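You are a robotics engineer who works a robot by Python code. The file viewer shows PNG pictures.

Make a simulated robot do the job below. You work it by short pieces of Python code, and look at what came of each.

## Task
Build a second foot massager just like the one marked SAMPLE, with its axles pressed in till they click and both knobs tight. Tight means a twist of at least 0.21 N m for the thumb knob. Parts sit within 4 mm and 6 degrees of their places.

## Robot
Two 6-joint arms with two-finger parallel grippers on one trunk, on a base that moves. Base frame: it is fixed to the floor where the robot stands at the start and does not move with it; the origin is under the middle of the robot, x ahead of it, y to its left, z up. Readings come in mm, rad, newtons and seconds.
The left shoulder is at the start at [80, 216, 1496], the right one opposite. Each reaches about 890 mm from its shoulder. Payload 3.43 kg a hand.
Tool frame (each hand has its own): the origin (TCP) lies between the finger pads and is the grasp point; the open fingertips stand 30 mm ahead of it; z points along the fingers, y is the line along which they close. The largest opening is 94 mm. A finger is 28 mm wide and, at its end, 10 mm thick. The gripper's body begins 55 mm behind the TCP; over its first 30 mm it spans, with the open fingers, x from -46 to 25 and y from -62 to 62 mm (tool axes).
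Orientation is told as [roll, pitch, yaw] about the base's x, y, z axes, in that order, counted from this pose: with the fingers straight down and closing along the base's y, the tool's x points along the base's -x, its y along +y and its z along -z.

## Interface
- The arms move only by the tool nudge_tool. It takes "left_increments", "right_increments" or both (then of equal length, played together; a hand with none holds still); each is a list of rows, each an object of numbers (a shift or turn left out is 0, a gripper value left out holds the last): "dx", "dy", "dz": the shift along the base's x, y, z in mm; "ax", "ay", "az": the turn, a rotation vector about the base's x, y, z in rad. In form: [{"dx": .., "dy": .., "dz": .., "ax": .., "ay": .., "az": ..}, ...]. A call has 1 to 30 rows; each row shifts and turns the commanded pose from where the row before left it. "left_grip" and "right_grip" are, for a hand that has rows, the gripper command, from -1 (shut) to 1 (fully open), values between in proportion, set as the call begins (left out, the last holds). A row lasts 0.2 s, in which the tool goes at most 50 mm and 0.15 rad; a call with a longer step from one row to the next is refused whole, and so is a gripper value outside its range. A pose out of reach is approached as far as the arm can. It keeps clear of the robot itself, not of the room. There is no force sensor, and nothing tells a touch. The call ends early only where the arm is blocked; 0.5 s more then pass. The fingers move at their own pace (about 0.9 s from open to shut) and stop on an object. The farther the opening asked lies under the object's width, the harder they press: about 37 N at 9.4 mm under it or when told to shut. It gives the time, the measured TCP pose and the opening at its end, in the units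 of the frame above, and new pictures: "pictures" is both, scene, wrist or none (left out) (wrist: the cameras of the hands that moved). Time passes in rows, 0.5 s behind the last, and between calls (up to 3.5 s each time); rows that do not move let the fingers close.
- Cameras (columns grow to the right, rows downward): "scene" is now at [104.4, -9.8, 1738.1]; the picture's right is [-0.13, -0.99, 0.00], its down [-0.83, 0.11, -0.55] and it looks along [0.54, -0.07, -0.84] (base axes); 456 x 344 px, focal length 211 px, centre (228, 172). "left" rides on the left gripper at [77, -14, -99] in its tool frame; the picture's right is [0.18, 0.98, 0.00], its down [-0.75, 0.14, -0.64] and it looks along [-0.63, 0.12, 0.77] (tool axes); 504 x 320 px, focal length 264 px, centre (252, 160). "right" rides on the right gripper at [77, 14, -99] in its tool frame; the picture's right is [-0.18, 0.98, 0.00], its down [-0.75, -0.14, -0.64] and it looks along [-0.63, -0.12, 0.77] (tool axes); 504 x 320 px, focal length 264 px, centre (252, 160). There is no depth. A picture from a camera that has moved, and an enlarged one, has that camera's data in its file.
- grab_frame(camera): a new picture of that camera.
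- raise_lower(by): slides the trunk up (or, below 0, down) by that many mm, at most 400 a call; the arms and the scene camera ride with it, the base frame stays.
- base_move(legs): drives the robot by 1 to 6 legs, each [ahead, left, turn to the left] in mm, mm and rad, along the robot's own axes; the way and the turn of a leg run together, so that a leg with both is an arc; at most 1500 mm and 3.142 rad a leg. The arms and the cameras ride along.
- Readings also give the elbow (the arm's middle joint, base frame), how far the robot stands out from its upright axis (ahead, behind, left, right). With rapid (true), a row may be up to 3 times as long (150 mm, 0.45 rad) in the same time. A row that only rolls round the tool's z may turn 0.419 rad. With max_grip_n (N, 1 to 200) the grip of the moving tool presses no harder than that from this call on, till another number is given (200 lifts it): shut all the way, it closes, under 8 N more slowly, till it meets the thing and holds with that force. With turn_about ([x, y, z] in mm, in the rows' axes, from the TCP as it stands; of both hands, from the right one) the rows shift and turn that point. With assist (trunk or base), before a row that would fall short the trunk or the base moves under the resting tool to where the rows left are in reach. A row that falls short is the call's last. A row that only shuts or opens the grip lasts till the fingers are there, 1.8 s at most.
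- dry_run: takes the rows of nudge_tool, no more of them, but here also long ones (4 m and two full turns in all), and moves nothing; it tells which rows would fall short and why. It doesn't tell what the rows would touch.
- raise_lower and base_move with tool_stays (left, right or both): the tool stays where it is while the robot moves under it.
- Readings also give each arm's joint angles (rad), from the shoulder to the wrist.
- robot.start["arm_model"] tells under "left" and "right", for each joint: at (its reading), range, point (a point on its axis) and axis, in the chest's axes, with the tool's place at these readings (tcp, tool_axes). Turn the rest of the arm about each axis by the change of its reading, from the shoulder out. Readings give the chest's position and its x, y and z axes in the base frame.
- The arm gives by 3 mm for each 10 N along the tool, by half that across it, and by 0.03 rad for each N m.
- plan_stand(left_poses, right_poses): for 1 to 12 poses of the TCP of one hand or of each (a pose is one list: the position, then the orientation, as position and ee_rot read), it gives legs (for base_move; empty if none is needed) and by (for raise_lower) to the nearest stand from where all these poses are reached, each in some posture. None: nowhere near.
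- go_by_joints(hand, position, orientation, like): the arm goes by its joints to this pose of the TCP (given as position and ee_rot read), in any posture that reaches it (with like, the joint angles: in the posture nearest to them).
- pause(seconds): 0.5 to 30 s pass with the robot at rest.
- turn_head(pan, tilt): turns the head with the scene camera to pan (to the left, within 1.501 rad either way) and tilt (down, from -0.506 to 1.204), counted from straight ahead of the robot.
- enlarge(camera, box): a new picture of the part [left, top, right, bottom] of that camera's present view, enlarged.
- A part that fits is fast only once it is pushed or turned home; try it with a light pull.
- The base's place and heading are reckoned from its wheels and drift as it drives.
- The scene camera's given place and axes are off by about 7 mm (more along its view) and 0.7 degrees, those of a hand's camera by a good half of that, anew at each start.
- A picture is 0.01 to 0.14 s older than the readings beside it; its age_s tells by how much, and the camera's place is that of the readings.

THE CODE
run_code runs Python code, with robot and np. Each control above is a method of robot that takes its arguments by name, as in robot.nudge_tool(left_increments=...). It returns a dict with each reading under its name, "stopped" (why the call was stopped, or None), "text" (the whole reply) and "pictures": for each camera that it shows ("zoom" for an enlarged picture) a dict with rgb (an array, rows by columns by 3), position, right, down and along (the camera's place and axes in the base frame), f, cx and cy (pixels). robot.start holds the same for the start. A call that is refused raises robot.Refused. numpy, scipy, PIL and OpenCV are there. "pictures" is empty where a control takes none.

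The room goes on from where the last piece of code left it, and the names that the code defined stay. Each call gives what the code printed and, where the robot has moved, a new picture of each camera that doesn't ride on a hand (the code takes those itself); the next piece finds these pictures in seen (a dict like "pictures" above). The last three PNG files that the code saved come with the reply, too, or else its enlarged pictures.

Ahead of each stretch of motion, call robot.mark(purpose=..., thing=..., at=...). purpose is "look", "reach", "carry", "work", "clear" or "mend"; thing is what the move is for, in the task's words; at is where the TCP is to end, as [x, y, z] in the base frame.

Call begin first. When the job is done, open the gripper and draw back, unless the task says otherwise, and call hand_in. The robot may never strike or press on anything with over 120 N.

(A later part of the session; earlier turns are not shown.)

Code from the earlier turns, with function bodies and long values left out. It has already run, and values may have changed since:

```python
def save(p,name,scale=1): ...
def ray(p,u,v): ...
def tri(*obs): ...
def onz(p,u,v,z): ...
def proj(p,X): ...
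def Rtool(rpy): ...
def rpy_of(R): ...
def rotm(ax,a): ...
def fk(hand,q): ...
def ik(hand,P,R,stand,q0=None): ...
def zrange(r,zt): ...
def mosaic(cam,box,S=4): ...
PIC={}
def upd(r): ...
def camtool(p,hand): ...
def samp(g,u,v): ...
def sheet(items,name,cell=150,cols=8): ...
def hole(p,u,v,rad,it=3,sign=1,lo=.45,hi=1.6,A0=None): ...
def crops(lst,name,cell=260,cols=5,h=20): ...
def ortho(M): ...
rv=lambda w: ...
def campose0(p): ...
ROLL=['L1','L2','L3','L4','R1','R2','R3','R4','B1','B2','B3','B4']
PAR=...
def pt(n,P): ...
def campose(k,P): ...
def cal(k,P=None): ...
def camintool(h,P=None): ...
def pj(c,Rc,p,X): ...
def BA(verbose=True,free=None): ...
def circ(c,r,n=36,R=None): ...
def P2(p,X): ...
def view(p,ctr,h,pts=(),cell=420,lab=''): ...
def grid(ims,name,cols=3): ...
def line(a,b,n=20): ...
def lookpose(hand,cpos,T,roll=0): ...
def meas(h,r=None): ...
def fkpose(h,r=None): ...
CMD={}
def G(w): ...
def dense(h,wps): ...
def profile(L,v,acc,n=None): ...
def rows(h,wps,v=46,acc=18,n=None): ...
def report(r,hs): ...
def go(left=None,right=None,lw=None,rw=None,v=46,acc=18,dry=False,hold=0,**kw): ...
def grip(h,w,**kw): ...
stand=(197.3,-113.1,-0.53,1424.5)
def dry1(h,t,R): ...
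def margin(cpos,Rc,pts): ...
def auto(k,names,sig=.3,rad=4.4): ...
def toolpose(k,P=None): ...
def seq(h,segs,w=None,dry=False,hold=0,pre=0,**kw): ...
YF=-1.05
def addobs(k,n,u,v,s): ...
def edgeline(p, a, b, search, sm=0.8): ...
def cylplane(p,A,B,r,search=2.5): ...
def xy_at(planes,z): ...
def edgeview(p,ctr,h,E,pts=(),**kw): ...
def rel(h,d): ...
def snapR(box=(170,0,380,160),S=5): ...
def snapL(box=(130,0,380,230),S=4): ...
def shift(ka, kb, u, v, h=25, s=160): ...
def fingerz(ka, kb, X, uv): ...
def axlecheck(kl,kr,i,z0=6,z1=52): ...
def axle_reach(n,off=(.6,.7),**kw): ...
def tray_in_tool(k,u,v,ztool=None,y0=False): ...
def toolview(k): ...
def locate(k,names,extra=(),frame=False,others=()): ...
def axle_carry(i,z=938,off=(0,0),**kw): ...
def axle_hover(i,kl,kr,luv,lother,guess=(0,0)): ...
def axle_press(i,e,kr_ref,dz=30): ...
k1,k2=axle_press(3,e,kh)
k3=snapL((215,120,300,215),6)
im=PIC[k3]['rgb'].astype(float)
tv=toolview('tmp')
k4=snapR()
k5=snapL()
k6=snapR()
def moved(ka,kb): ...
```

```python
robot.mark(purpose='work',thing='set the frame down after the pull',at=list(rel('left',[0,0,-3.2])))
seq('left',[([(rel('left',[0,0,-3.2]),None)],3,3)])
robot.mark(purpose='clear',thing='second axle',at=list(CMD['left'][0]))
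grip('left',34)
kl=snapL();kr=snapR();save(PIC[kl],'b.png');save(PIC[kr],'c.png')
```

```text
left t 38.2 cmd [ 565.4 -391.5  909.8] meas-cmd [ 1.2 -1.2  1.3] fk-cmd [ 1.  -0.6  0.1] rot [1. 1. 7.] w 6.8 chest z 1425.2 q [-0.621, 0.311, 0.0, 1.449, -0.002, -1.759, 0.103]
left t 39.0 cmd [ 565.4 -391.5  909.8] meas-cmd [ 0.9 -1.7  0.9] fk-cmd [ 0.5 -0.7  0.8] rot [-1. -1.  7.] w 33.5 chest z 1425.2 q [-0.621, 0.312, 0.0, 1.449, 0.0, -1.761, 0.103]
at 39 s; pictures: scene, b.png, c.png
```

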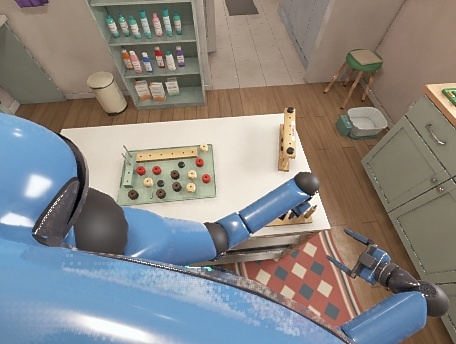

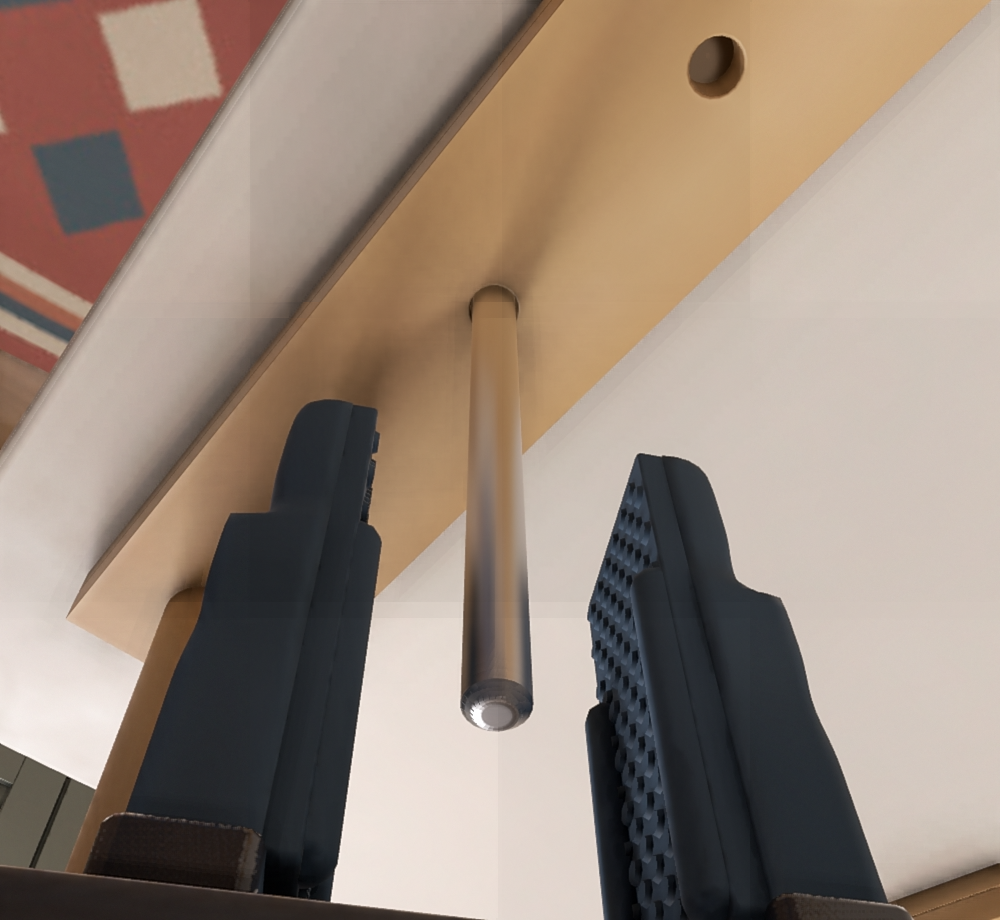

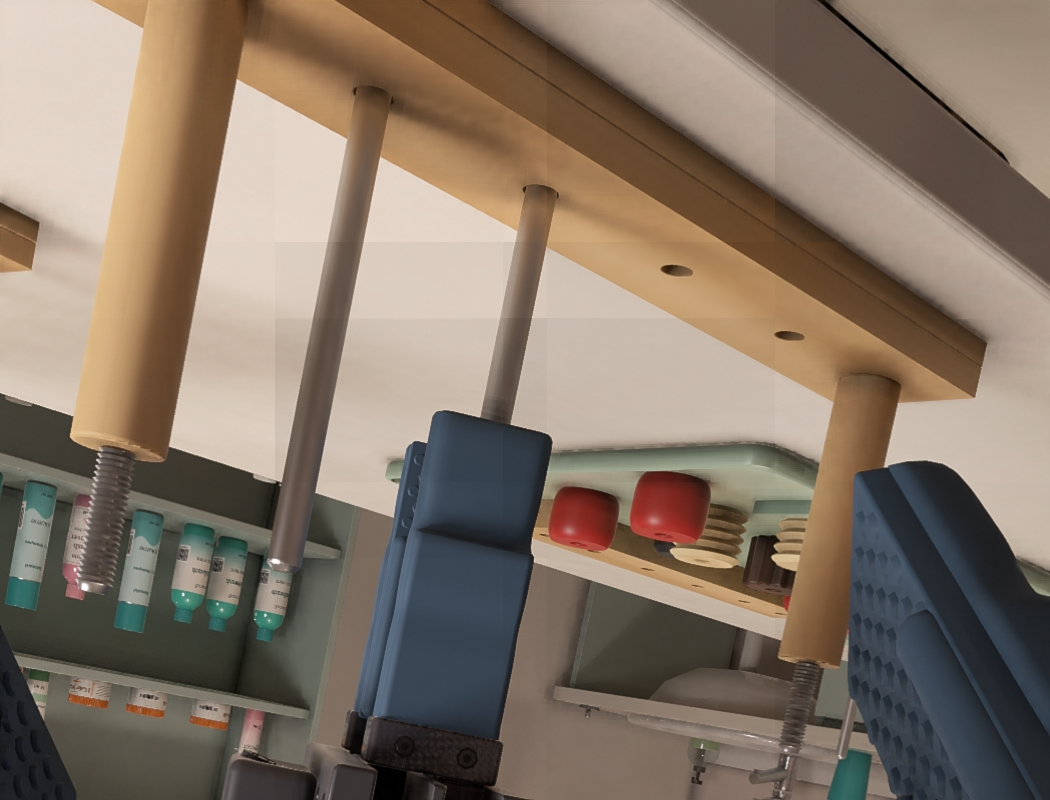

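```python
def height_on(p,u,v,xy):
    o,d=ray(p,u,v);t=((np.array(xy[:2])-o[:2])@d[:2])/(d[:2]@d[:2]);X=o+t*d;return round(X[2]-PAR['frame'][3],2),round(float(np.linalg.norm(X[:2]-xy[:2])),2)
locate(kr,['h1','h2'],[('s2',95,588.5,1.5),('s1',789,753,2)]);locate(kl,['h2'],[('h3',494,309,1)],frame=True,others=[kr])
print(PAR['frame'],toolpose(kl)[0]-pt('h3',PAR))
print('axle3 top',height_on(cal(kl),497,715,pt('h3',PAR)),'axle4 top',height_on(cal(kr),282,571,pt('h4',PAR)))
```

```text
rms 0.64 big []
rms 0.44 big []
[ 565.23162041 -362.4128553    -1.585154    818.99716713] [ 1.2200928  -2.42640779 92.00322019]
axle3 top (np.float64(108.84), 0.04) axle4 top (np.float64(108.75), 0.28)
at 39 s; pictures: none, as the robot has not moved
```

```python
robot.mark(purpose='reach',thing='third axle',at=[886,272,914])
r=axle_reach('a3',off=(-.8,.2))
if r:
    kl=snapL((60,0,380,230));save(PIC[kl],'b.png');kr=snapR()
```

```text
left t 44.6 cmd [885.8 271.8 914. ] meas-cmd [ 3.1 -0.2 -1.6] fk-cmd [ 1.2 -0.9 -1.1] rot [-3.  2.  0.] w 33.5 chest z 1425.2 q [0.965, 0.644, 0.0, 0.918, 0.002, -1.564, -0.438]
at 45 s; pictures: scene, b.png
```

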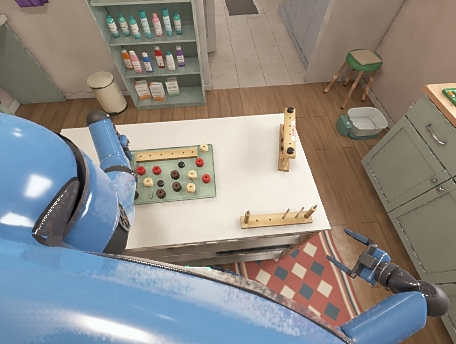

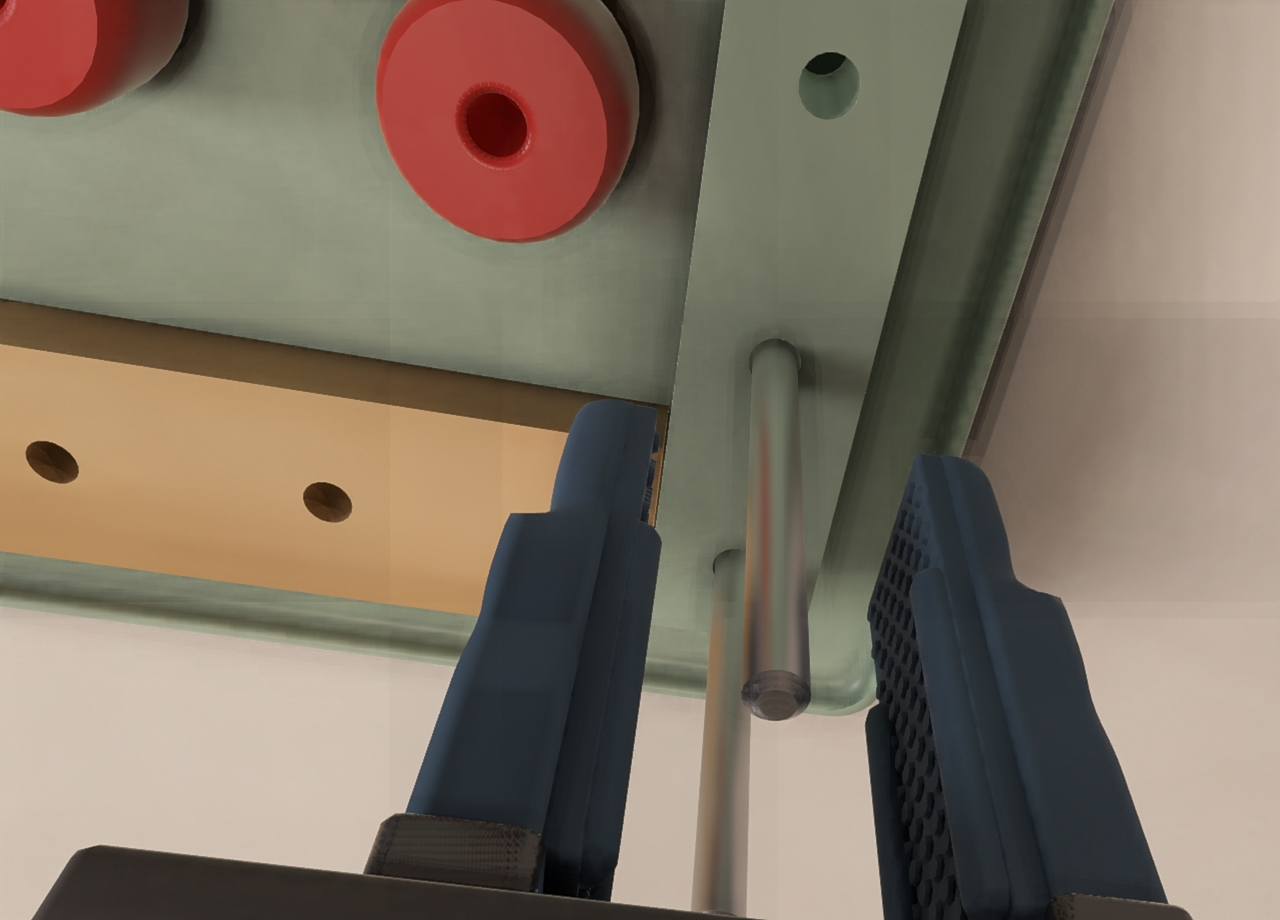

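```python
PAR['k2']=PAR['k1']+[45,.3,0];PAR['k3']=PAR['k1']+[90,.6,0]
locate(kl,['R1','b2','b3'],[('k2',829,85.5,1),('a3',776,695,1)])
t,R=toolpose(kl);a_in=R.T@(pt('a3',PAR)-t);print('true-cmd',np.round(t-CMD['left'][0],1),'axle in tool',np.round(a_in,1))
robot.mark(purpose='reach',thing='third axle',at=list(CMD['left'][0]))
grip('left',0)
def axle_carry(i,z=930,off=(0,0),**kw):
    p=CMD['left'][0];H=pt('h%d'%i,PAR)+np.r_[off,0];mid=[745,-185,960] if i==2 else [750,-160,958]
    return seq('left',[([([p[0],p[1],p[2]+44],None)],28,20),([([max(p[0]-25,812),150,964],[0,0,-.15]),([815,0,964],[0,0,-.45]),(mid,[0,0,-.8]),([H[0]+45,H[1]+10,948],[0,0,YF]),([H[0],H[1],942],[0,0,YF])],48,20),([([H[0],H[1],z],None)],6,5)],**kw)
off=-(Rtool([0,0,YF])@[a_in[0],0,0])[:2]-[1.0,-1.2]
robot.mark(purpose='carry',thing='third axle',at=list(pt('h2',PAR)+np.r_[off,110]))
r=axle_carry(2,930,off=off)
if r: kl=snapL((130,0,380,160),5);save(PIC[kl],'b.png');kr=snapR();save(PIC[kr],'c.png')
```

```text
rms 0.6 big []
true-cmd [ 0.9 -0.7 -2. ] axle in tool [  0.1   0.5 -10.9]
left t 45.6 cmd [885.8 271.8 914. ] meas-cmd [ 3.1 -0.2 -1.9] fk-cmd [ 0.9  0.6 -1.5] rot [-3.  2.  0.] w 7.1 chest z 1425.4 q [0.965, 0.644, 0.0, 0.916, 0.0, -1.562, -0.436]
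left t 50.7 cmd [ 564.7 -334.3  930. ] meas-cmd [ 2.3 -0.4 -0.6] fk-cmd [1.  0.3 0.4] rot [-2.  5.  2.] w 7.1 chest z 1425.4 q [-0.564, 0.176, 0.0, 1.7, 0.003, -1.876, 0.044]
at 51 s; pictures: scene, b.png, c.png
```

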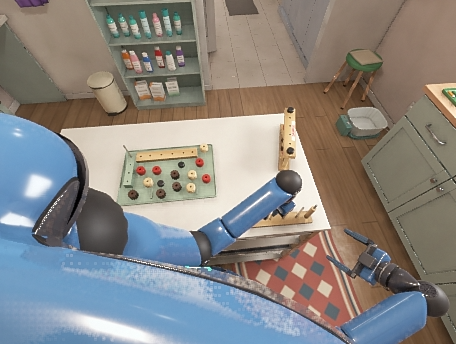

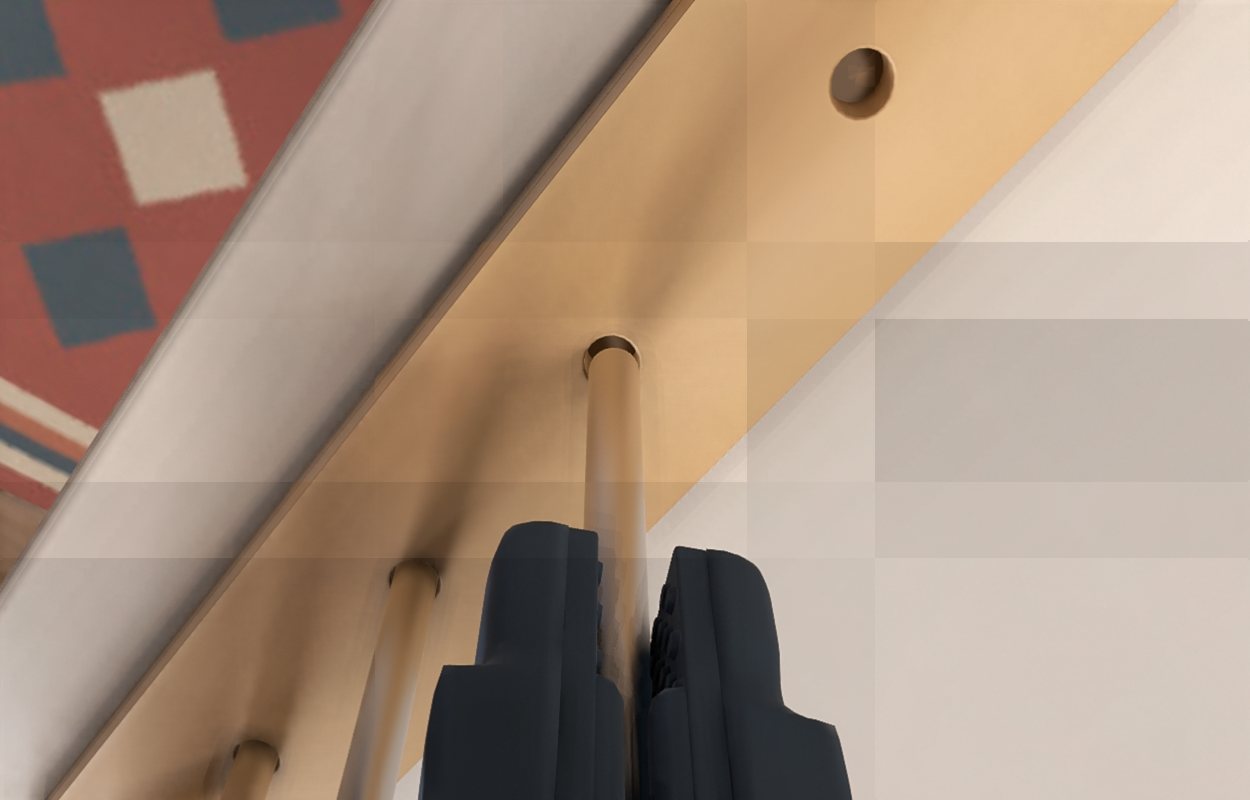

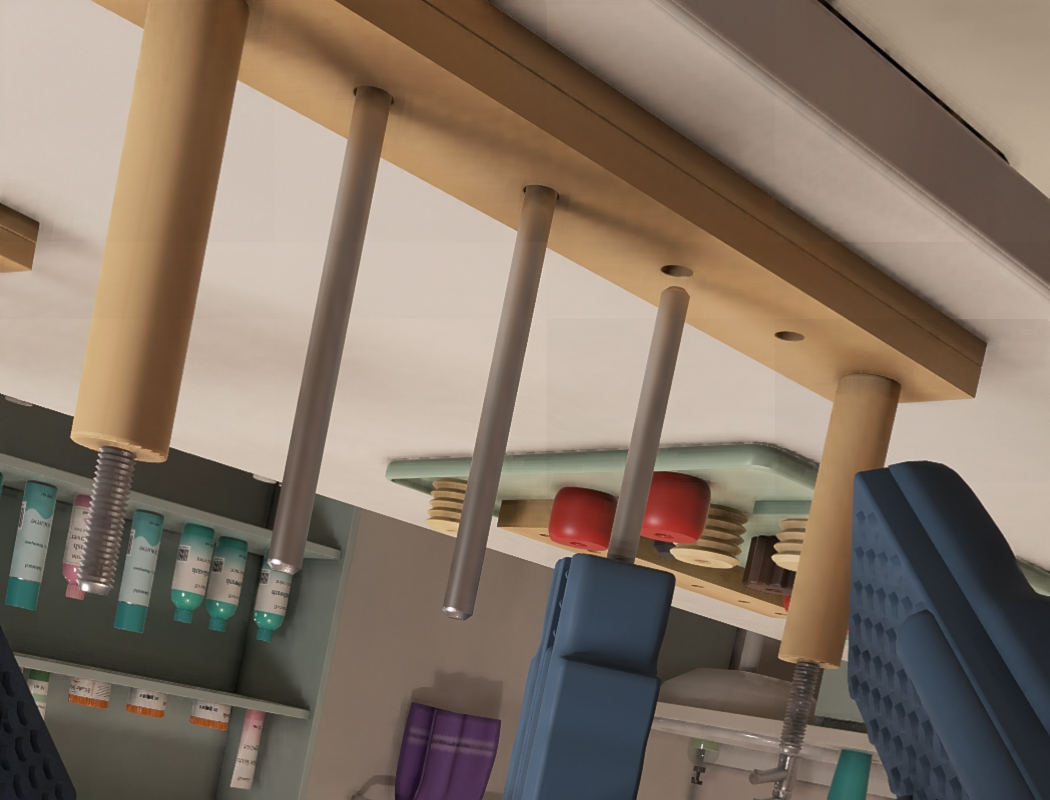

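```python
addobs(kr,'s2',95,588.5,1.5);addobs(kl,'h3',414.5,582,1.5);addobs(kl,'h4',256,758,1.5)
e=axle_hover(2,kl,kr,(611.5,363),['h1'],(0,0))
print(height_on(cal(kr),457,615,pt('h3',PAR)),height_on(cal(kr),282,571,pt('h4',PAR)))
```

```text
rms 0.5 big []
rms 0.36 big []
frame [ 565.718 -362.203   -1.586  818.997] dia 7.9 8.0 tip [-0.2   0.98] top [0.02 1.26] tool [ -0.1   1.2 110.9] true-cmd [ 1.4  0.3 -0.1]
(np.float64(108.0), 0.0) (np.float64(108.78), 0.42)
at 51 s; pictures: a.png
```

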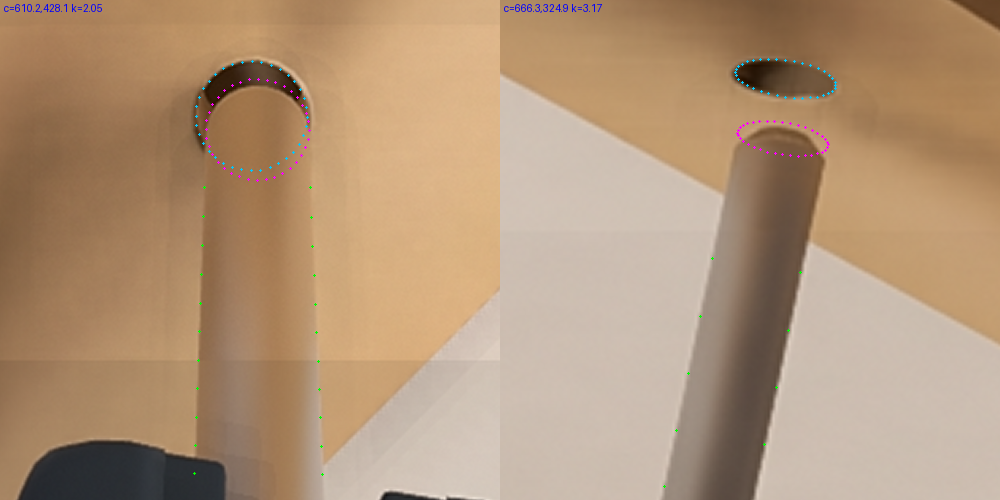

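```python
kh=kr;c=rel('left',[.1,-.8,-9]);robot.mark(purpose='work',thing='third axle into its hole',at=list(c))
seq('left',[([(c+[0,0,6],None),(c,None)],3,3)])
k1=snapR();locate(k1,['h1'],[('s2',95,588.5,1.5)])
print(fingerz(kh,k1,[555,-342],(610,665)))
grid([view(cal(k1),pt('h2',PAR)+[0,0,5],14,[],cell=500)],'a.png')
```

```text
left t 51.7 cmd [ 564.8 -335.1  921. ] meas-cmd [ 1.4 -0.3  0.7] fk-cmd [ 1.2 -0.4  0.8] rot [-1.  3.  0.] w 7.1 chest z 1425.4 q [-0.565, 0.175, 0.0, 1.674, 0.003, -1.848, 0.044]
rms 0.55 big []
(array([ 0.62, -0.6 , -8.86]), 0.99)
at 52 s; pictures: scene, a.png
```

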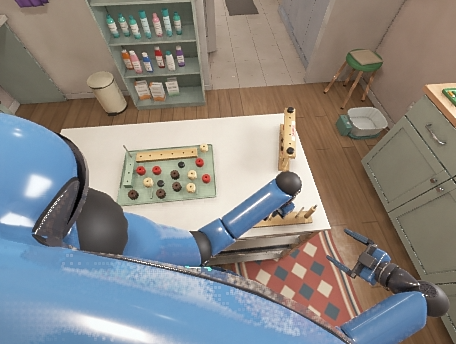

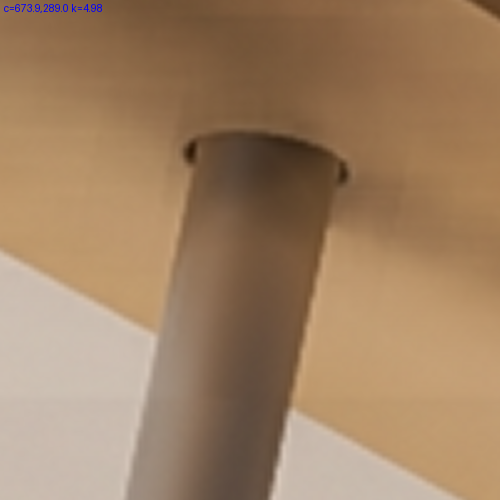

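```python
def press_pull(i,k1,uv,dz=16.3):
    H=pt('h%d'%i,PAR);c=rel('left',[0,0,-dz]);robot.mark(purpose='work',thing='press the axle home',at=list(c))
    seq('left',[([(c,None)],4,3)])
    k2=snapR();locate(k2,['h1'] if i>1 else [],[('s2',*(np.array([95,588.5])+shift(k1,k2,100,570,22,30)[0]),1.5),('s1',*(np.array([789,753])+shift(k1,k2,810,660,22,30)[0]),1.5)])
    d,m=fingerz(k1,k2,H[:2]-[10,7],uv);print('went down',d,m)
    c=rel('left',[0,0,dz+d[2]+2.8]);robot.mark(purpose='work',thing='light pull on the axle',at=list(c))
    seq('left',[([(c,None)],5,4)])
    k3=snapR();print(moved(k1,k3),'finger',shift(k1,k3,*uv,45)[0]);return k2,k3
k2,k3=press_pull(2,k1,(618,632))
save(PIC[k3],'c.png')
```

```text
left t 53.3 cmd [ 564.8 -335.1  904.7] meas-cmd [ 1.8 -0.5 10.8] fk-cmd [ 1.7 -2.5 10.6] rot [-4. -2.  2.] w 6.8 chest z 1425.9 q [-0.565, 0.175, 0.0, 1.649, 0.0, -1.82, 0.044]
rms 0.67 big []
went down [ 0.45 -0.42 -6.82] 0.96
left t 54.4 cmd [ 564.8 -335.1  917. ] meas-cmd [ 0.3 -2.4 -0.4] fk-cmd [ 1.  -1.5 -0.7] rot [0. 4. 0.] w 6.9 chest z 1424.7 q [-0.569, 0.173, 0.0, 1.662, 0.002, -1.836, 0.049]
{'tray': [40.0, 32.6], 'post2': [-2.3, 0.0], 'h4': [1.9, 0.2], 'h1': [4.7, 3.5], 'post1': [2.0, 4.8]} finger [  5.93444443 -21.20352255]
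at 54 s; pictures: scene, c.png
```

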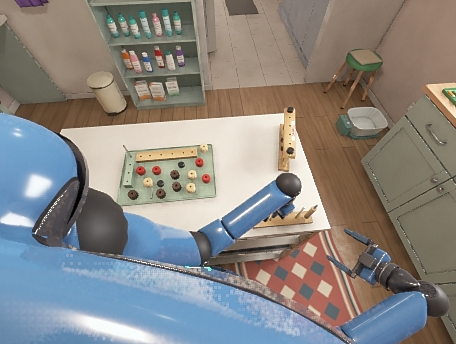

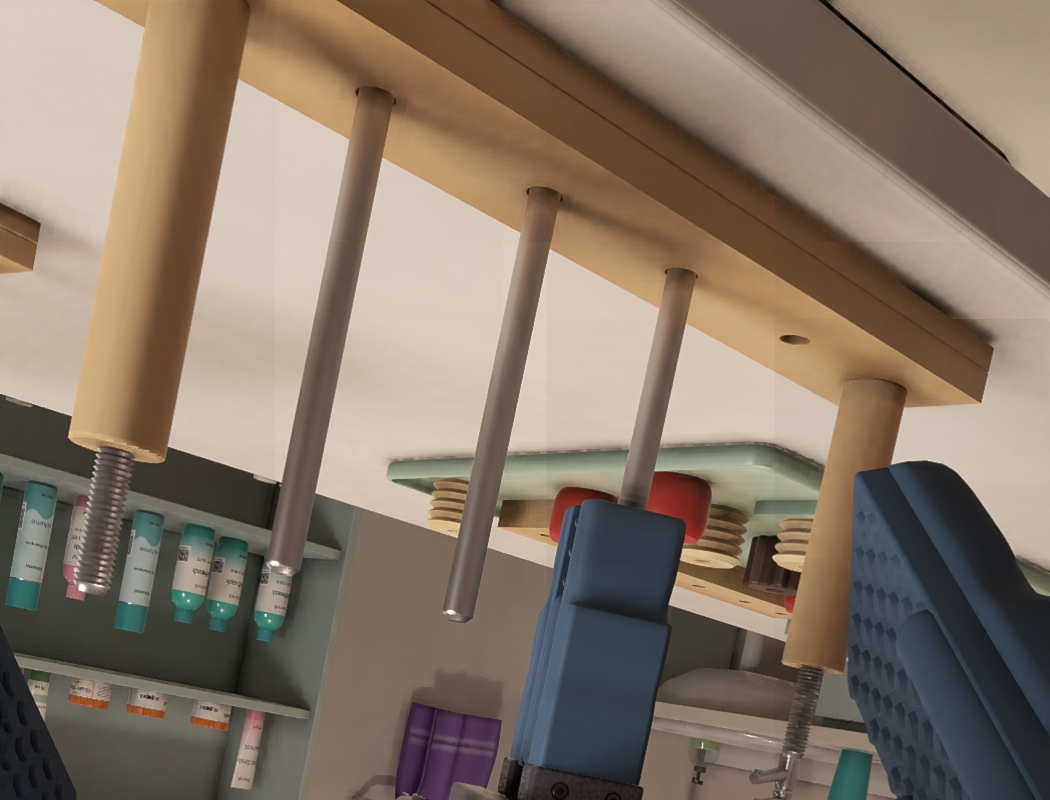

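```python
robot.mark(purpose='work',thing='set the frame down after the pull',at=list(rel('left',[0,0,-2.8])))
seq('left',[([(rel('left',[0,0,-2.8]),None)],3,3)])
robot.mark(purpose='clear',thing='third axle',at=list(CMD['left'][0]))
grip('left',34)
def axle_reach(n,off=(.6,.7),**kw):
    p=CMD['left'][0];A=PAR[n]+off
    return seq('left',[([([p[0],p[1],p[2]+42],None)],28,22),([([p[0]+50,p[1]+10,961],[0,0,YF]),([750,-170,962],[0,0,-.8]),([830,0,964],[0,0,-.45]),([A[0]-30,170,966],[0,0,-.12]),([A[0],A[1],960],[0,0,0])],48,22),([([A[0],A[1],914],None)],22,16)],**kw)
robot.mark(purpose='reach',thing='fourth axle',at=[930.5,272.5,914])
r=axle_reach('a4',off=(-1,.5))
if r:
    kl=snapL((60,0,380,230));save(PIC[kl],'b.png');kr=snapR();save(PIC[kr],'c.png')
```

```text
left t 55.0 cmd [ 564.8 -335.1  914.2] meas-cmd [-0.6 -2.1  1.3] fk-cmd [-0.5 -0.3  1.2] rot [-4. -1.  2.] w 6.9 chest z 1425.9 q [-0.571, 0.169, 0.0, 1.66, 0.0, -1.826, 0.049]
left t 55.8 cmd [ 564.8 -335.1  914.2] meas-cmd [-0.4 -2.4  1.1] fk-cmd [-0.3 -0.9  1.2] rot [-3. -3.  2.] w 33.8 chest z 1425.9 q [-0.571, 0.169, 0.0, 1.66, 0.0, -1.824, 0.049]
left t 61.2 cmd [930.6 272.5 914. ] meas-cmd [ 0.7 -1.   1.3] fk-cmd [0.4 0.8 1.2] rot [-3. -5.  5.] w 33.8 chest z 1425.9 q [0.937, 0.869, 0.0, 0.499, 0.005, -1.367, -0.407]
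at 61 s; pictures: scene, b.png, c.png
```

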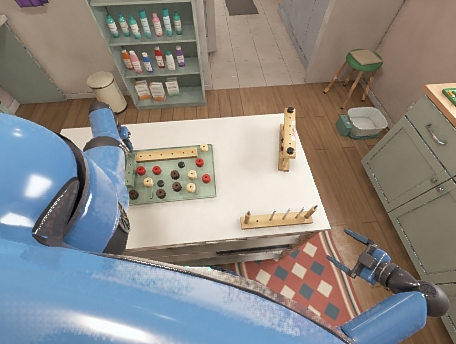

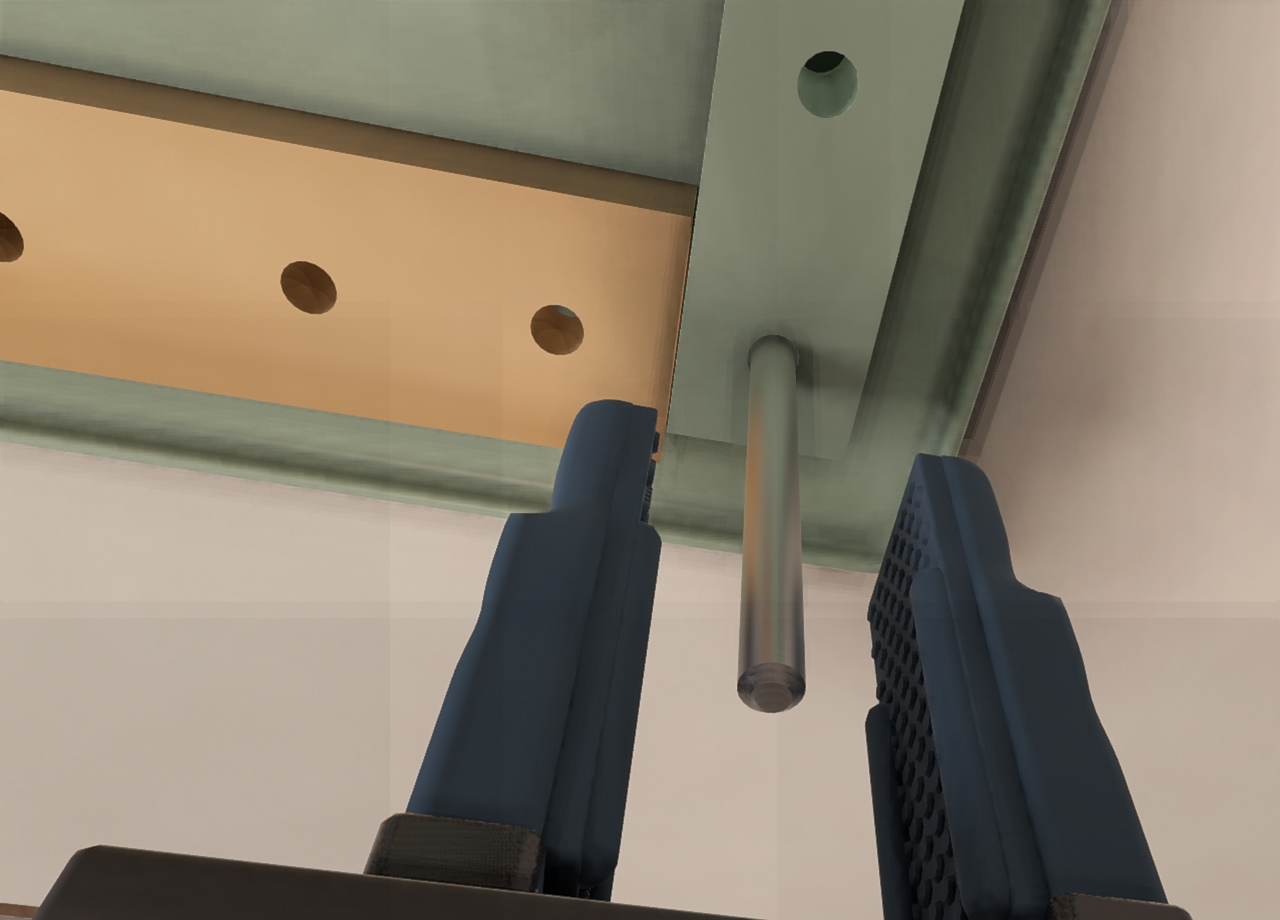

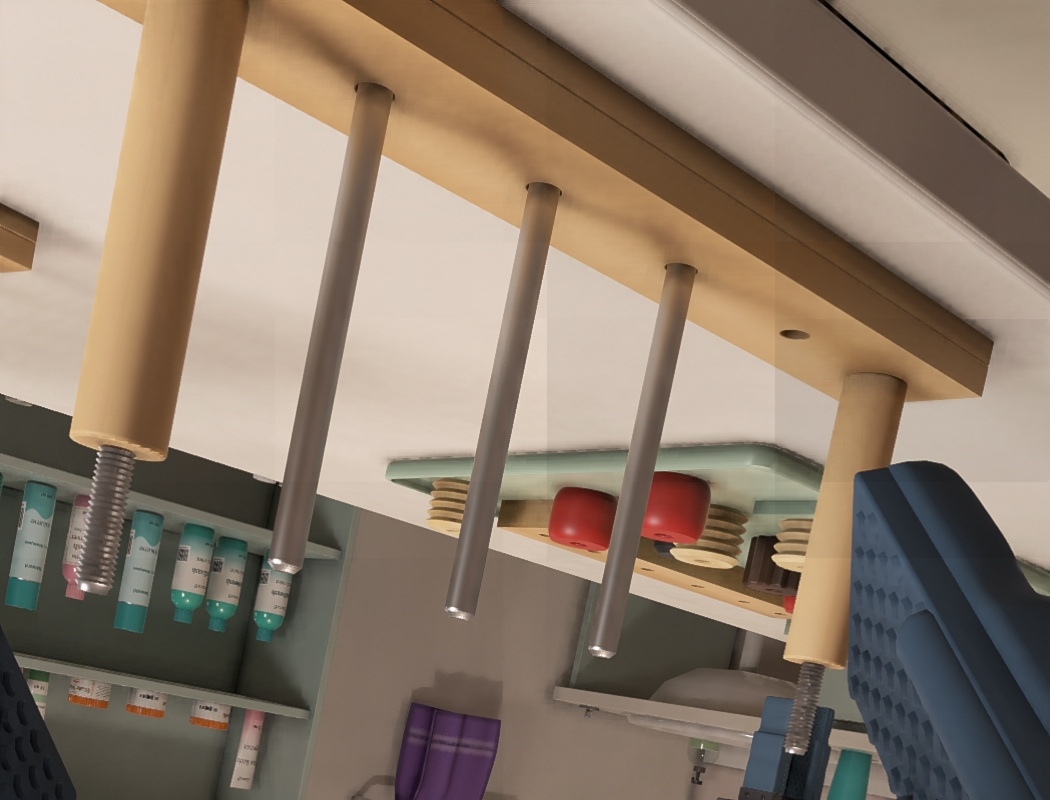

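```python
locate(kr,['h1'],[('s2',95.5,588.5,1),('s1',795.5,753,1),('h2',680.5,269.5,1),('h3',543.5,189.5,1),('h4',375,92.5,1)],frame=True);print(PAR['frame'],height_on(cal(kr),601,655,pt('h2',PAR)))
locate(kl,['b1','b2'],[('k3',827.5,84,1),('a4',771.5,687,1)])
t,R=toolpose(kl);a_in=R.T@(pt('a4',PAR)-t);print('true-cmd',np.round(t-CMD['left'][0],1),'axle in tool',np.round(a_in,1))
robot.mark(purpose='reach',thing='fourth axle',at=list(CMD['left'][0]))
grip('left',0)
def axle_carry(i,z=930,off=(0,0),**kw):
    p=CMD['left'][0];H=pt('h%d'%i,PAR)+np.r_[off,0]
    return seq('left',[([([p[0],p[1],p[2]+44],None)],28,20),([([p[0]-35,150,964],[0,0,-.15]),([835,0,962],[0,0,-.45]),([750,-160,954],[0,0,-.8]),([H[0]+55,H[1]+2,945],[0,0,YF]),([H[0],H[1],941],[0,0,YF])],48,20),([([H[0],H[1],z],None)],6,5)],**kw)
off=-(Rtool([0,0,YF])@[a_in[0],0,0])[:2]-[.7,0]
robot.mark(purpose='carry',thing='fourth axle',at=list(pt('h1',PAR)+np.r_[off,112]))
r=axle_carry(1,932,off=off)
if r: kl=snapL((130,0,380,160),5);save(PIC[kl],'b.png');kr=snapR();save(PIC[kr],'c.png')
```

```text
rms 0.75 big []
[ 564.00355063 -361.94937084   -1.57580397  818.99704643] (np.float64(108.57), 0.04)
rms 0.59 big []
true-cmd [ 0.4 -0.7  0.2] axle in tool [-0.6  0.2 -8.7]
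left t 62.0 cmd [930.6 272.5 914. ] meas-cmd [ 0.8 -0.9  0.8] fk-cmd [0.7 1.  0.8] rot [-3. -5.  5.] w 6.8 chest z 1425.9 q [0.937, 0.871, 0.0, 0.494, 0.005, -1.363, -0.407]
left t 67.2 cmd [ 563.4 -280.4  932. ] meas-cmd [ 0.7 -1.6 -0.1] fk-cmd [ 0.4 -0.5  0. ] rot [ 0. -1.  3.] w 6.8 chest z 1425.9 q [-0.504, 0.049, 0.0, 1.862, 0.0, -1.911, -0.012]
at 67 s; pictures: scene, b.png, c.png
```

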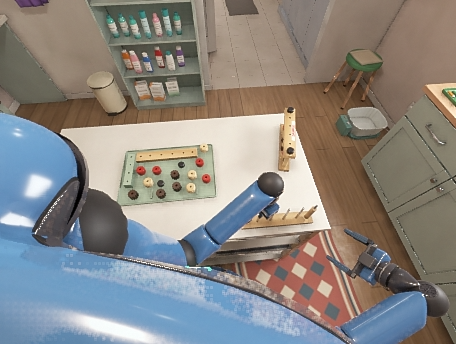

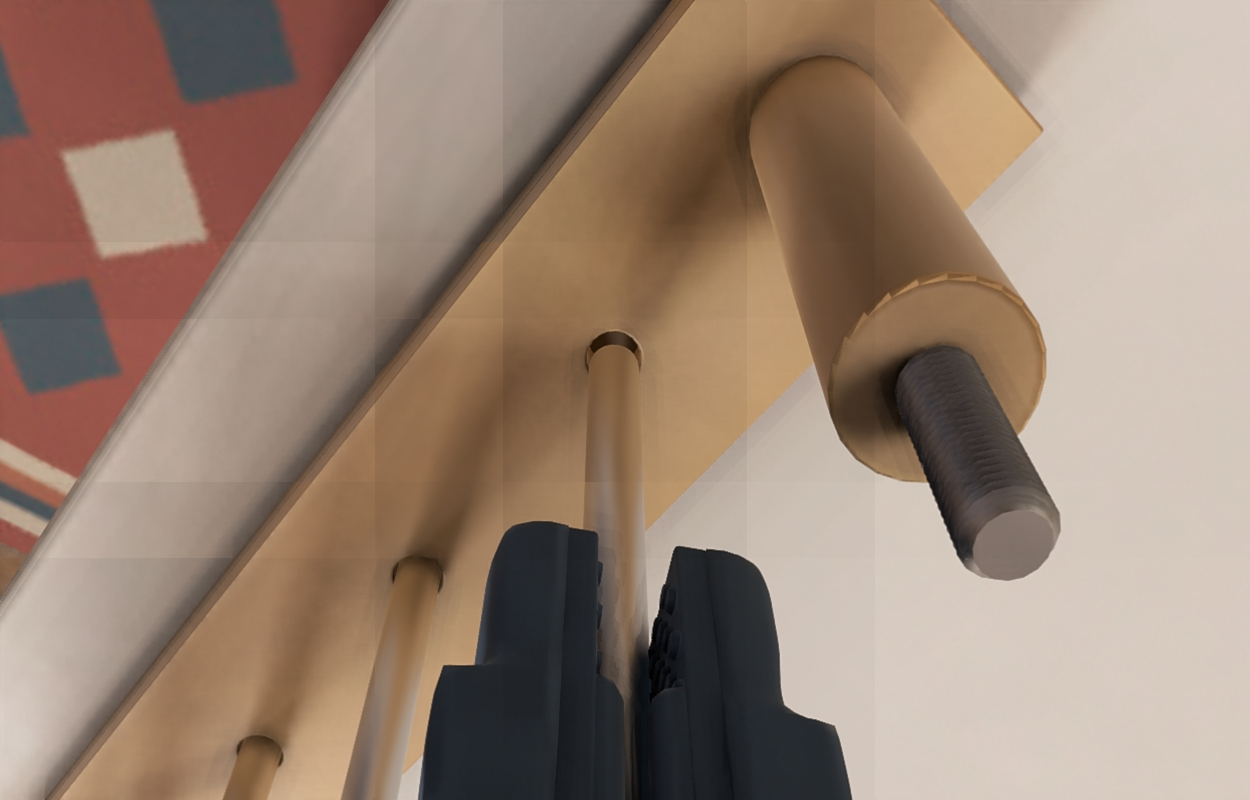

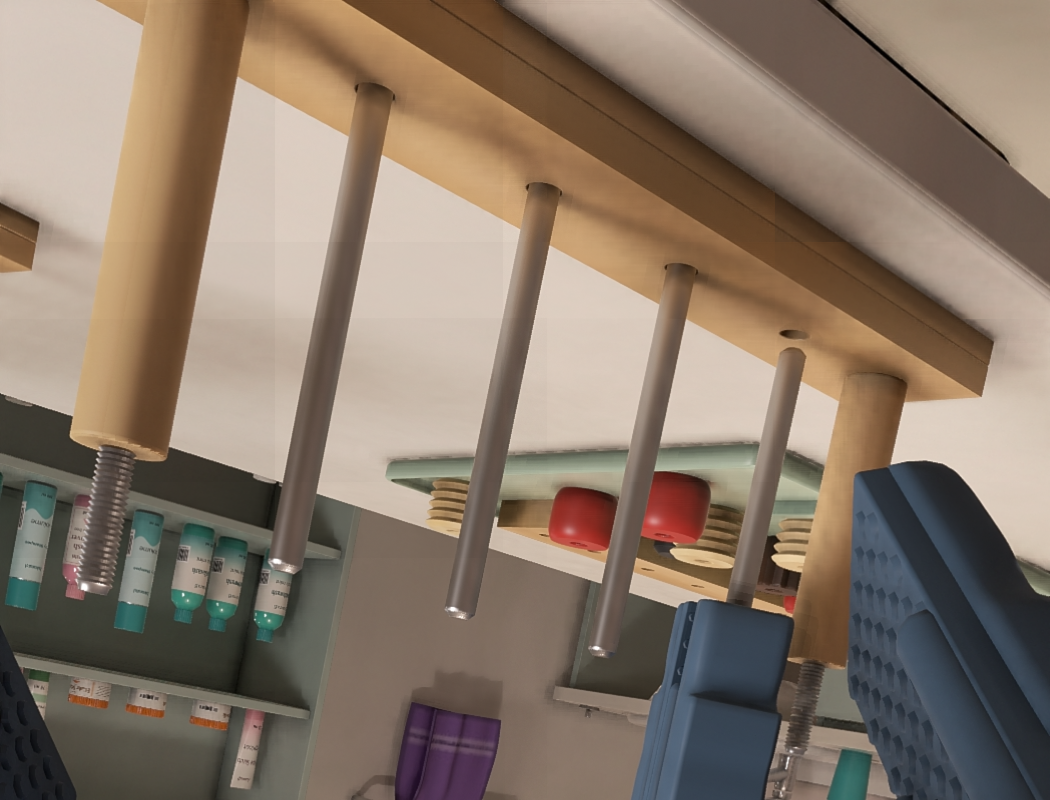

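```python
for n,u,v,s in [('s2',95.5,588.5,1),('s1',795.5,753,1),('h2',680.5,269.5,1),('h3',543.5,189.5,1),('h4',375,92.5,1)]: addobs(kr,n,u,v,s)
addobs(kl,'h2',417.5,578,1.5);addobs(kl,'h3',259.5,754,1.5);addobs(kl,'s1',1012,544,1.5)
e=axle_hover(1,kl,kr,(614,358.5),[],(0,0))
```

```text
rms 0.72 big []
rms 0.65 big []
frame [ 563.658 -363.045   -1.578  818.997] dia 7.9 8.0 tip [-0.45  0.54] top [-0.29  0.4 ] tool [ -0.7   0.7 112.2] true-cmd [ 0.1 -0.9 -0.8]
at 67 s; pictures: a.png
```

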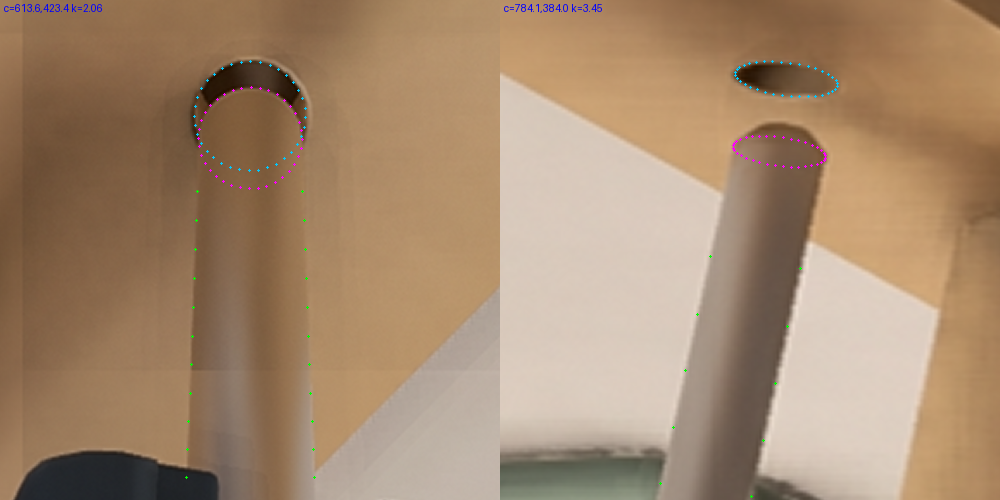

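```python
kh=kr;c=rel('left',[.3,-.4,-8.5]);robot.mark(purpose='work',thing='fourth axle into its hole',at=list(c))
seq('left',[([(c+[0,0,6],None),(c,None)],3,3)])
k1=snapR();locate(k1,[],[(n,*(np.array([u,v])+shift(kh,k1,u,v-8,22,30)[0]),s) for n,u,v,s in [('s2',95.5,588.5,1),('h2',680.5,269.5,1),('h3',543.5,189.5,1),('h4',375,92.5,1)]])
d,m=fingerz(kh,k1,[553,-289],(733,705));print(d,m)
if d[2]<-7.3:
    k2,k3=press_pull(1,k1,(738,678),dz=16)
    save(PIC[k3],'c.png')
```

```text
left t 68.2 cmd [ 563.7 -280.8  923.5] meas-cmd [ 0.9 -0.4  1.3] fk-cmd [ 0.6 -0.2  1.1] rot [ 0. -1.  3.] w 6.8 chest z 1425.9 q [-0.503, 0.045, 0.0, 1.843, 0.0, -1.887, -0.014]
rms 0.76 big []
[ 0.15 -0.12 -7.31] 0.98
left t 69.7 cmd [ 563.7 -280.8  907.5] meas-cmd [ 0.4 -1.1  9.1] fk-cmd [ 0.9 -2.  10.5] rot [-8. -4.  4.] w 6.8 chest z 1426.2 q [-0.501, 0.042, 0.0, 1.822, 0.0, -1.855, -0.016]
rms 1.2 big []
went down [ 0.09 -0.06 -7.78] 0.96
left t 70.8 cmd [ 563.7 -280.8  918.5] meas-cmd [-0.4 -2.1 -0.7] fk-cmd [-0.3 -1.4 -0.9] rot [-5. -2.  6.] w 6.9 chest z 1425.3 q [-0.506, 0.038, 0.0, 1.831, 0.0, -1.864, -0.01]
{'tray': [1.6, 0.1], 'post2': [1.3, 0.0], 'h4': [2.4, 0.3], 'h1': [3.2, 1.0], 'post1': [2.7, 1.4]} finger [  8.05801449 -24.45946485]
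at 71 s; pictures: scene, c.png
```

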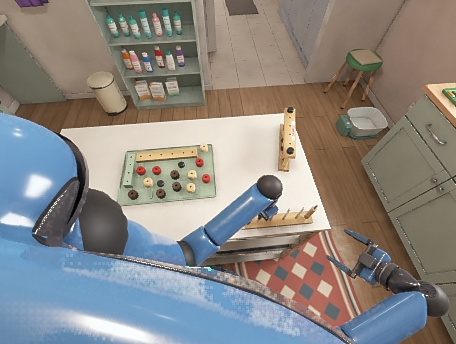

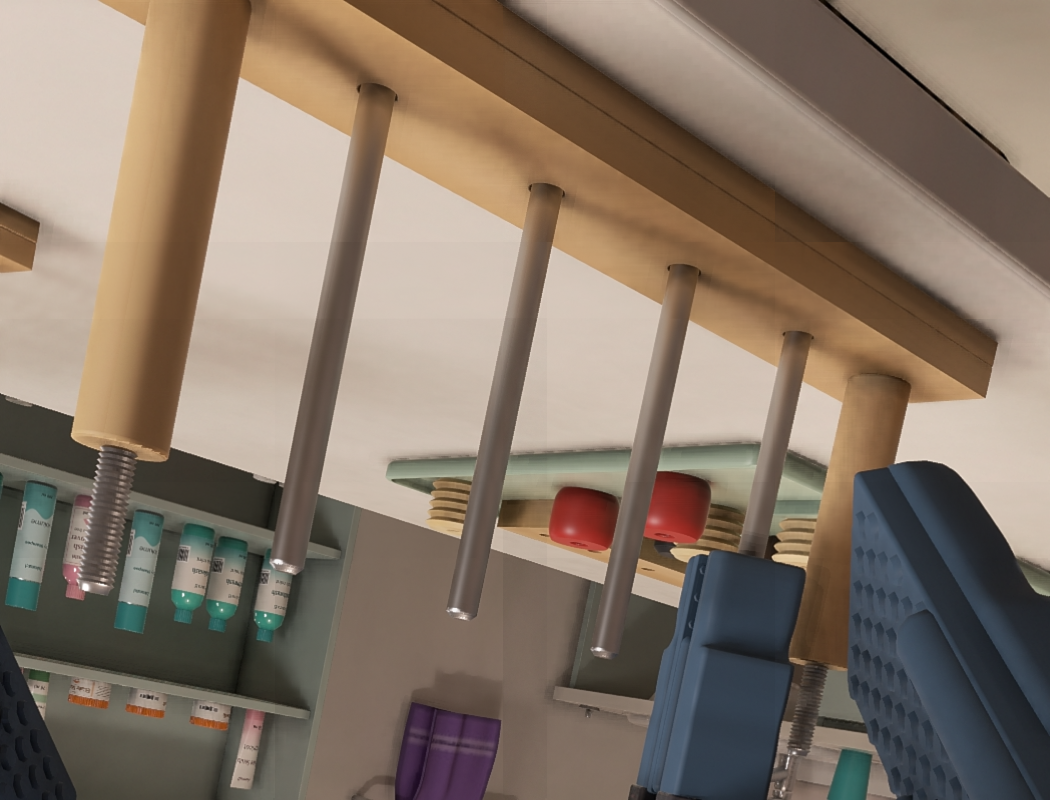

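```python
robot.mark(purpose='work',thing='light pull on the axle',at=list(rel('left',[0,0,2])))
seq('left',[([(rel('left',[0,0,2]),None)],3,3)])
k4=snapR();print(moved(k3,k4),'finger',shift(k3,k4,745,655,45)[0],'base corner',shift(k3,k4,985,375,25,30)[0])
```

```text
left t 71.7 cmd [ 563.7 -280.8  920.5] meas-cmd [ 1.8 -0.5 -1.9] fk-cmd [ 1.3 -1.2 -0.5] rot [ 1. -0.  3.] w 6.9 chest z 1425.5 q [-0.503, 0.044, 0.0, 1.831, -0.002, -1.876, -0.016]
{'tray': [-0.0, 0.0], 'post2': [-4.5, 0.1], 'h4': [-1.4, 3.7], 'h1': [-4.5, 7.1], 'post1': [-6.3, 6.2]} finger [-6.26499292  5.85911652] base corner [-5.80597046  8.47795036]
at 72 s; pictures: scene, 546_zoom.png, 547_zoom.png, 548_zoom.png
```

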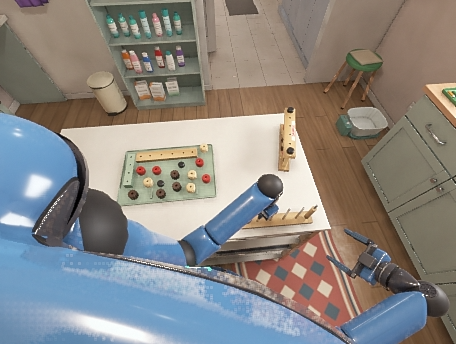

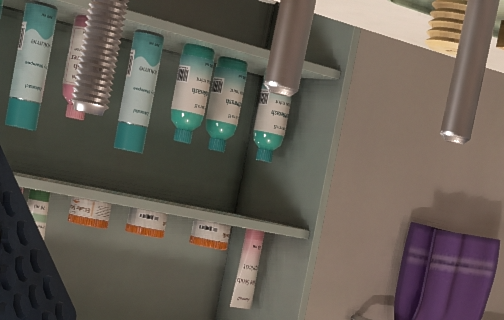

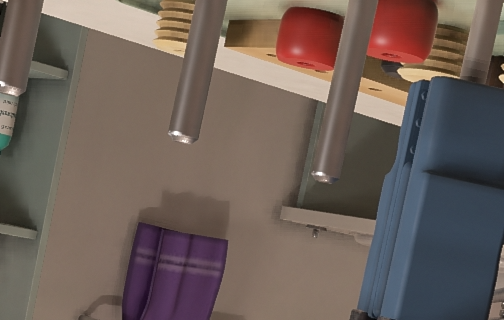

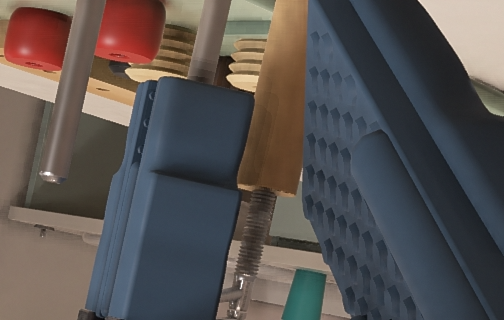

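```python
robot.mark(purpose='work',thing='set the frame down after the pull',at=list(rel('left',[0,0,-4.3])))
seq('left',[([(rel('left',[0,0,-4.3]),None)],3,3)])
robot.mark(purpose='clear',thing='fourth axle',at=list(CMD['left'][0]))
grip('left',52)
c1=cal('s1');c2=cal('s2')
ribA=[onz(c1,231,497,816),onz(c1,228,553,816)];ribB=[onz(c1,481,473,816),onz(c1,484,527,816)];print(ribA,ribB,'tray',onz(c1,33,590,815),onz(c1,572,241,815),onz(c1,78,273,815),PAR['zr'])
print('rib top',tri((cal('l0'),765,254),(c1,231,497)))
KN={'K1':np.array([876.4,34.8]),'K2':np.array([786.9,128.3])}
TILT=.26;DZ=22.
def Rr(yaw): return Rtool([0,-TILT,yaw])
def fingerpts(w):
    q=[]
    for sg in (1,-1):
        for z,th in ((30,11),(19,11),(8.1,11),(8,18),(0,19),(-15,21)):
            for x in np.linspace(-14.5,14.5,7):
                for y in (0,th/2,th): q.append([x,sg*(w/2+y),z])
    return np.array(q)
def segd(P,a,b):
    a=np.array(a[:2]);b=np.array(b[:2]);t=np.clip((P-a)@(b-a)/((b-a)@(b-a)),0,1);return np.linalg.norm(P-a-t[:,None]*(b-a),axis=1)
def clearance(t,R,w,left,knobs=('K1','K2')):
    Q=t+fingerpts(w)@R.T;P=Q[:,:2];z=Q[:,2];ds=[]
    def add(d,top): ds.append(np.where(z>top,np.hypot(np.maximum(d,0),z-top),d).min())
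    for n in left: add(np.linalg.norm(P-PAR[n],axis=1)-20.5,837)
    for n in knobs: add(np.linalg.norm(P-KN[n],axis=1)-16,822)
    for rb in (ribA,ribB): add(segd(P,*rb)-4,818)
    add(np.maximum(np.abs(P[:,0]-941)-26,np.abs(P[:,1]-106)-148),825);add(np.maximum(np.abs(P[:,0]-865)-88,np.abs(P[:,1]-271)-17),836)
    add(np.minimum.reduce([P[:,0]-697,988-P[:,0],P[:,1]+114,312-P[:,1]]),816)
    return min(ds)
def bestyaw(n,left,w=52,show=False):
    Cn=np.r_[PAR[n],821];out=[]
    for yaw in np.arange(-1.2,.91,.1):
        R=Rr(yaw);t=Cn-DZ*R[:,2];c=clearance(t,R,w,[m for m in left if m!=n])
        q,err,_=ik('left',t,R,stand);out.append((min(c,9)-1.5*abs(yaw+.7)-(100 if err>.3 or q[3]<.42 else 0),round(yaw,2),round(c,1),q[3]))
    if show: print([(o[1],o[2]) for o in out])
    return max(out)[1:]
PLAN=[('L3',4),('B4',3),('B2',2),('L2',1),('R4',4),('L4',3),('L1',2),('R3',1),('B3',4),('R2',3),('R1',2),('B1',1)]
left_=list(ROLL);YAW={}
for n,i in PLAN: b=bestyaw(n,left_);YAW[n]=b[0];print(n,b);left_.remove(n)
```

```text
left t 72.5 cmd [ 563.7 -280.8  916.2] meas-cmd [ 1.7 -0.7  0.5] fk-cmd [ 1.9 -0.9  0.8] rot [-4. -0.  4.] w 6.9 chest z 1425.3 q [-0.501, 0.04, 0.0, 1.826, 0.0, -1.861, -0.017]
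left t 73.7 cmd [ 563.7 -280.8  916.2] meas-cmd [ 1.1 -1.6 -0.8] fk-cmd [ 2.3 -2.  -0.2] rot [ 2. -4.  4.] w 52.1 chest z 1425.9 q [-0.504, 0.042, 0.0, 1.819, -0.005, -1.861, -0.016]
[array([762.2, 165.3, 816. ]), array([713.8, 163.9, 816. ])] [array([763.8, -34.5, 816. ]), array([716.1, -35.7, 816. ])] tray [698.2 311.3 815. ] [ 989.7 -122.1  815. ] [998.1 318.5 815. ] [835.30992424]
rib top (array([764.4, 166.7, 811.5]), [0.0, 0.0])
L3 (np.float64(-0.8), np.float64(-2.9), np.float64(1.7))
B4 (np.float64(-0.6), np.float64(11.1), np.float64(1.68))
B2 (np.float64(-0.5), np.float64(1.5), np.float64(1.72))
L2 (np.float64(-1.2), np.float64(8.1), np.float64(1.42))
R4 (np.float64(-1.2), np.float64(3.9), np.float64(1.5))
L4 (np.float64(0.0), np.float64(-1.6), np.float64(0.71))
L1 (np.float64(0.7), np.float64(5.5), np.float64(1.52))
R3 (np.float64(-0.4), np.float64(10.2), np.float64(1.27))
B3 (np.float64(-0.7), np.float64(22.6), np.float64(1.45))
R2 (np.float64(-0.8), np.float64(9.7), np.float64(1.21))
R1 (np.float64(-1.2), np.float64(-0.7), np.float64(0.88))
B1 (np.float64(-0.4), np.float64(9.9), np.float64(1.53))
at 74 s; pictures: scene
```

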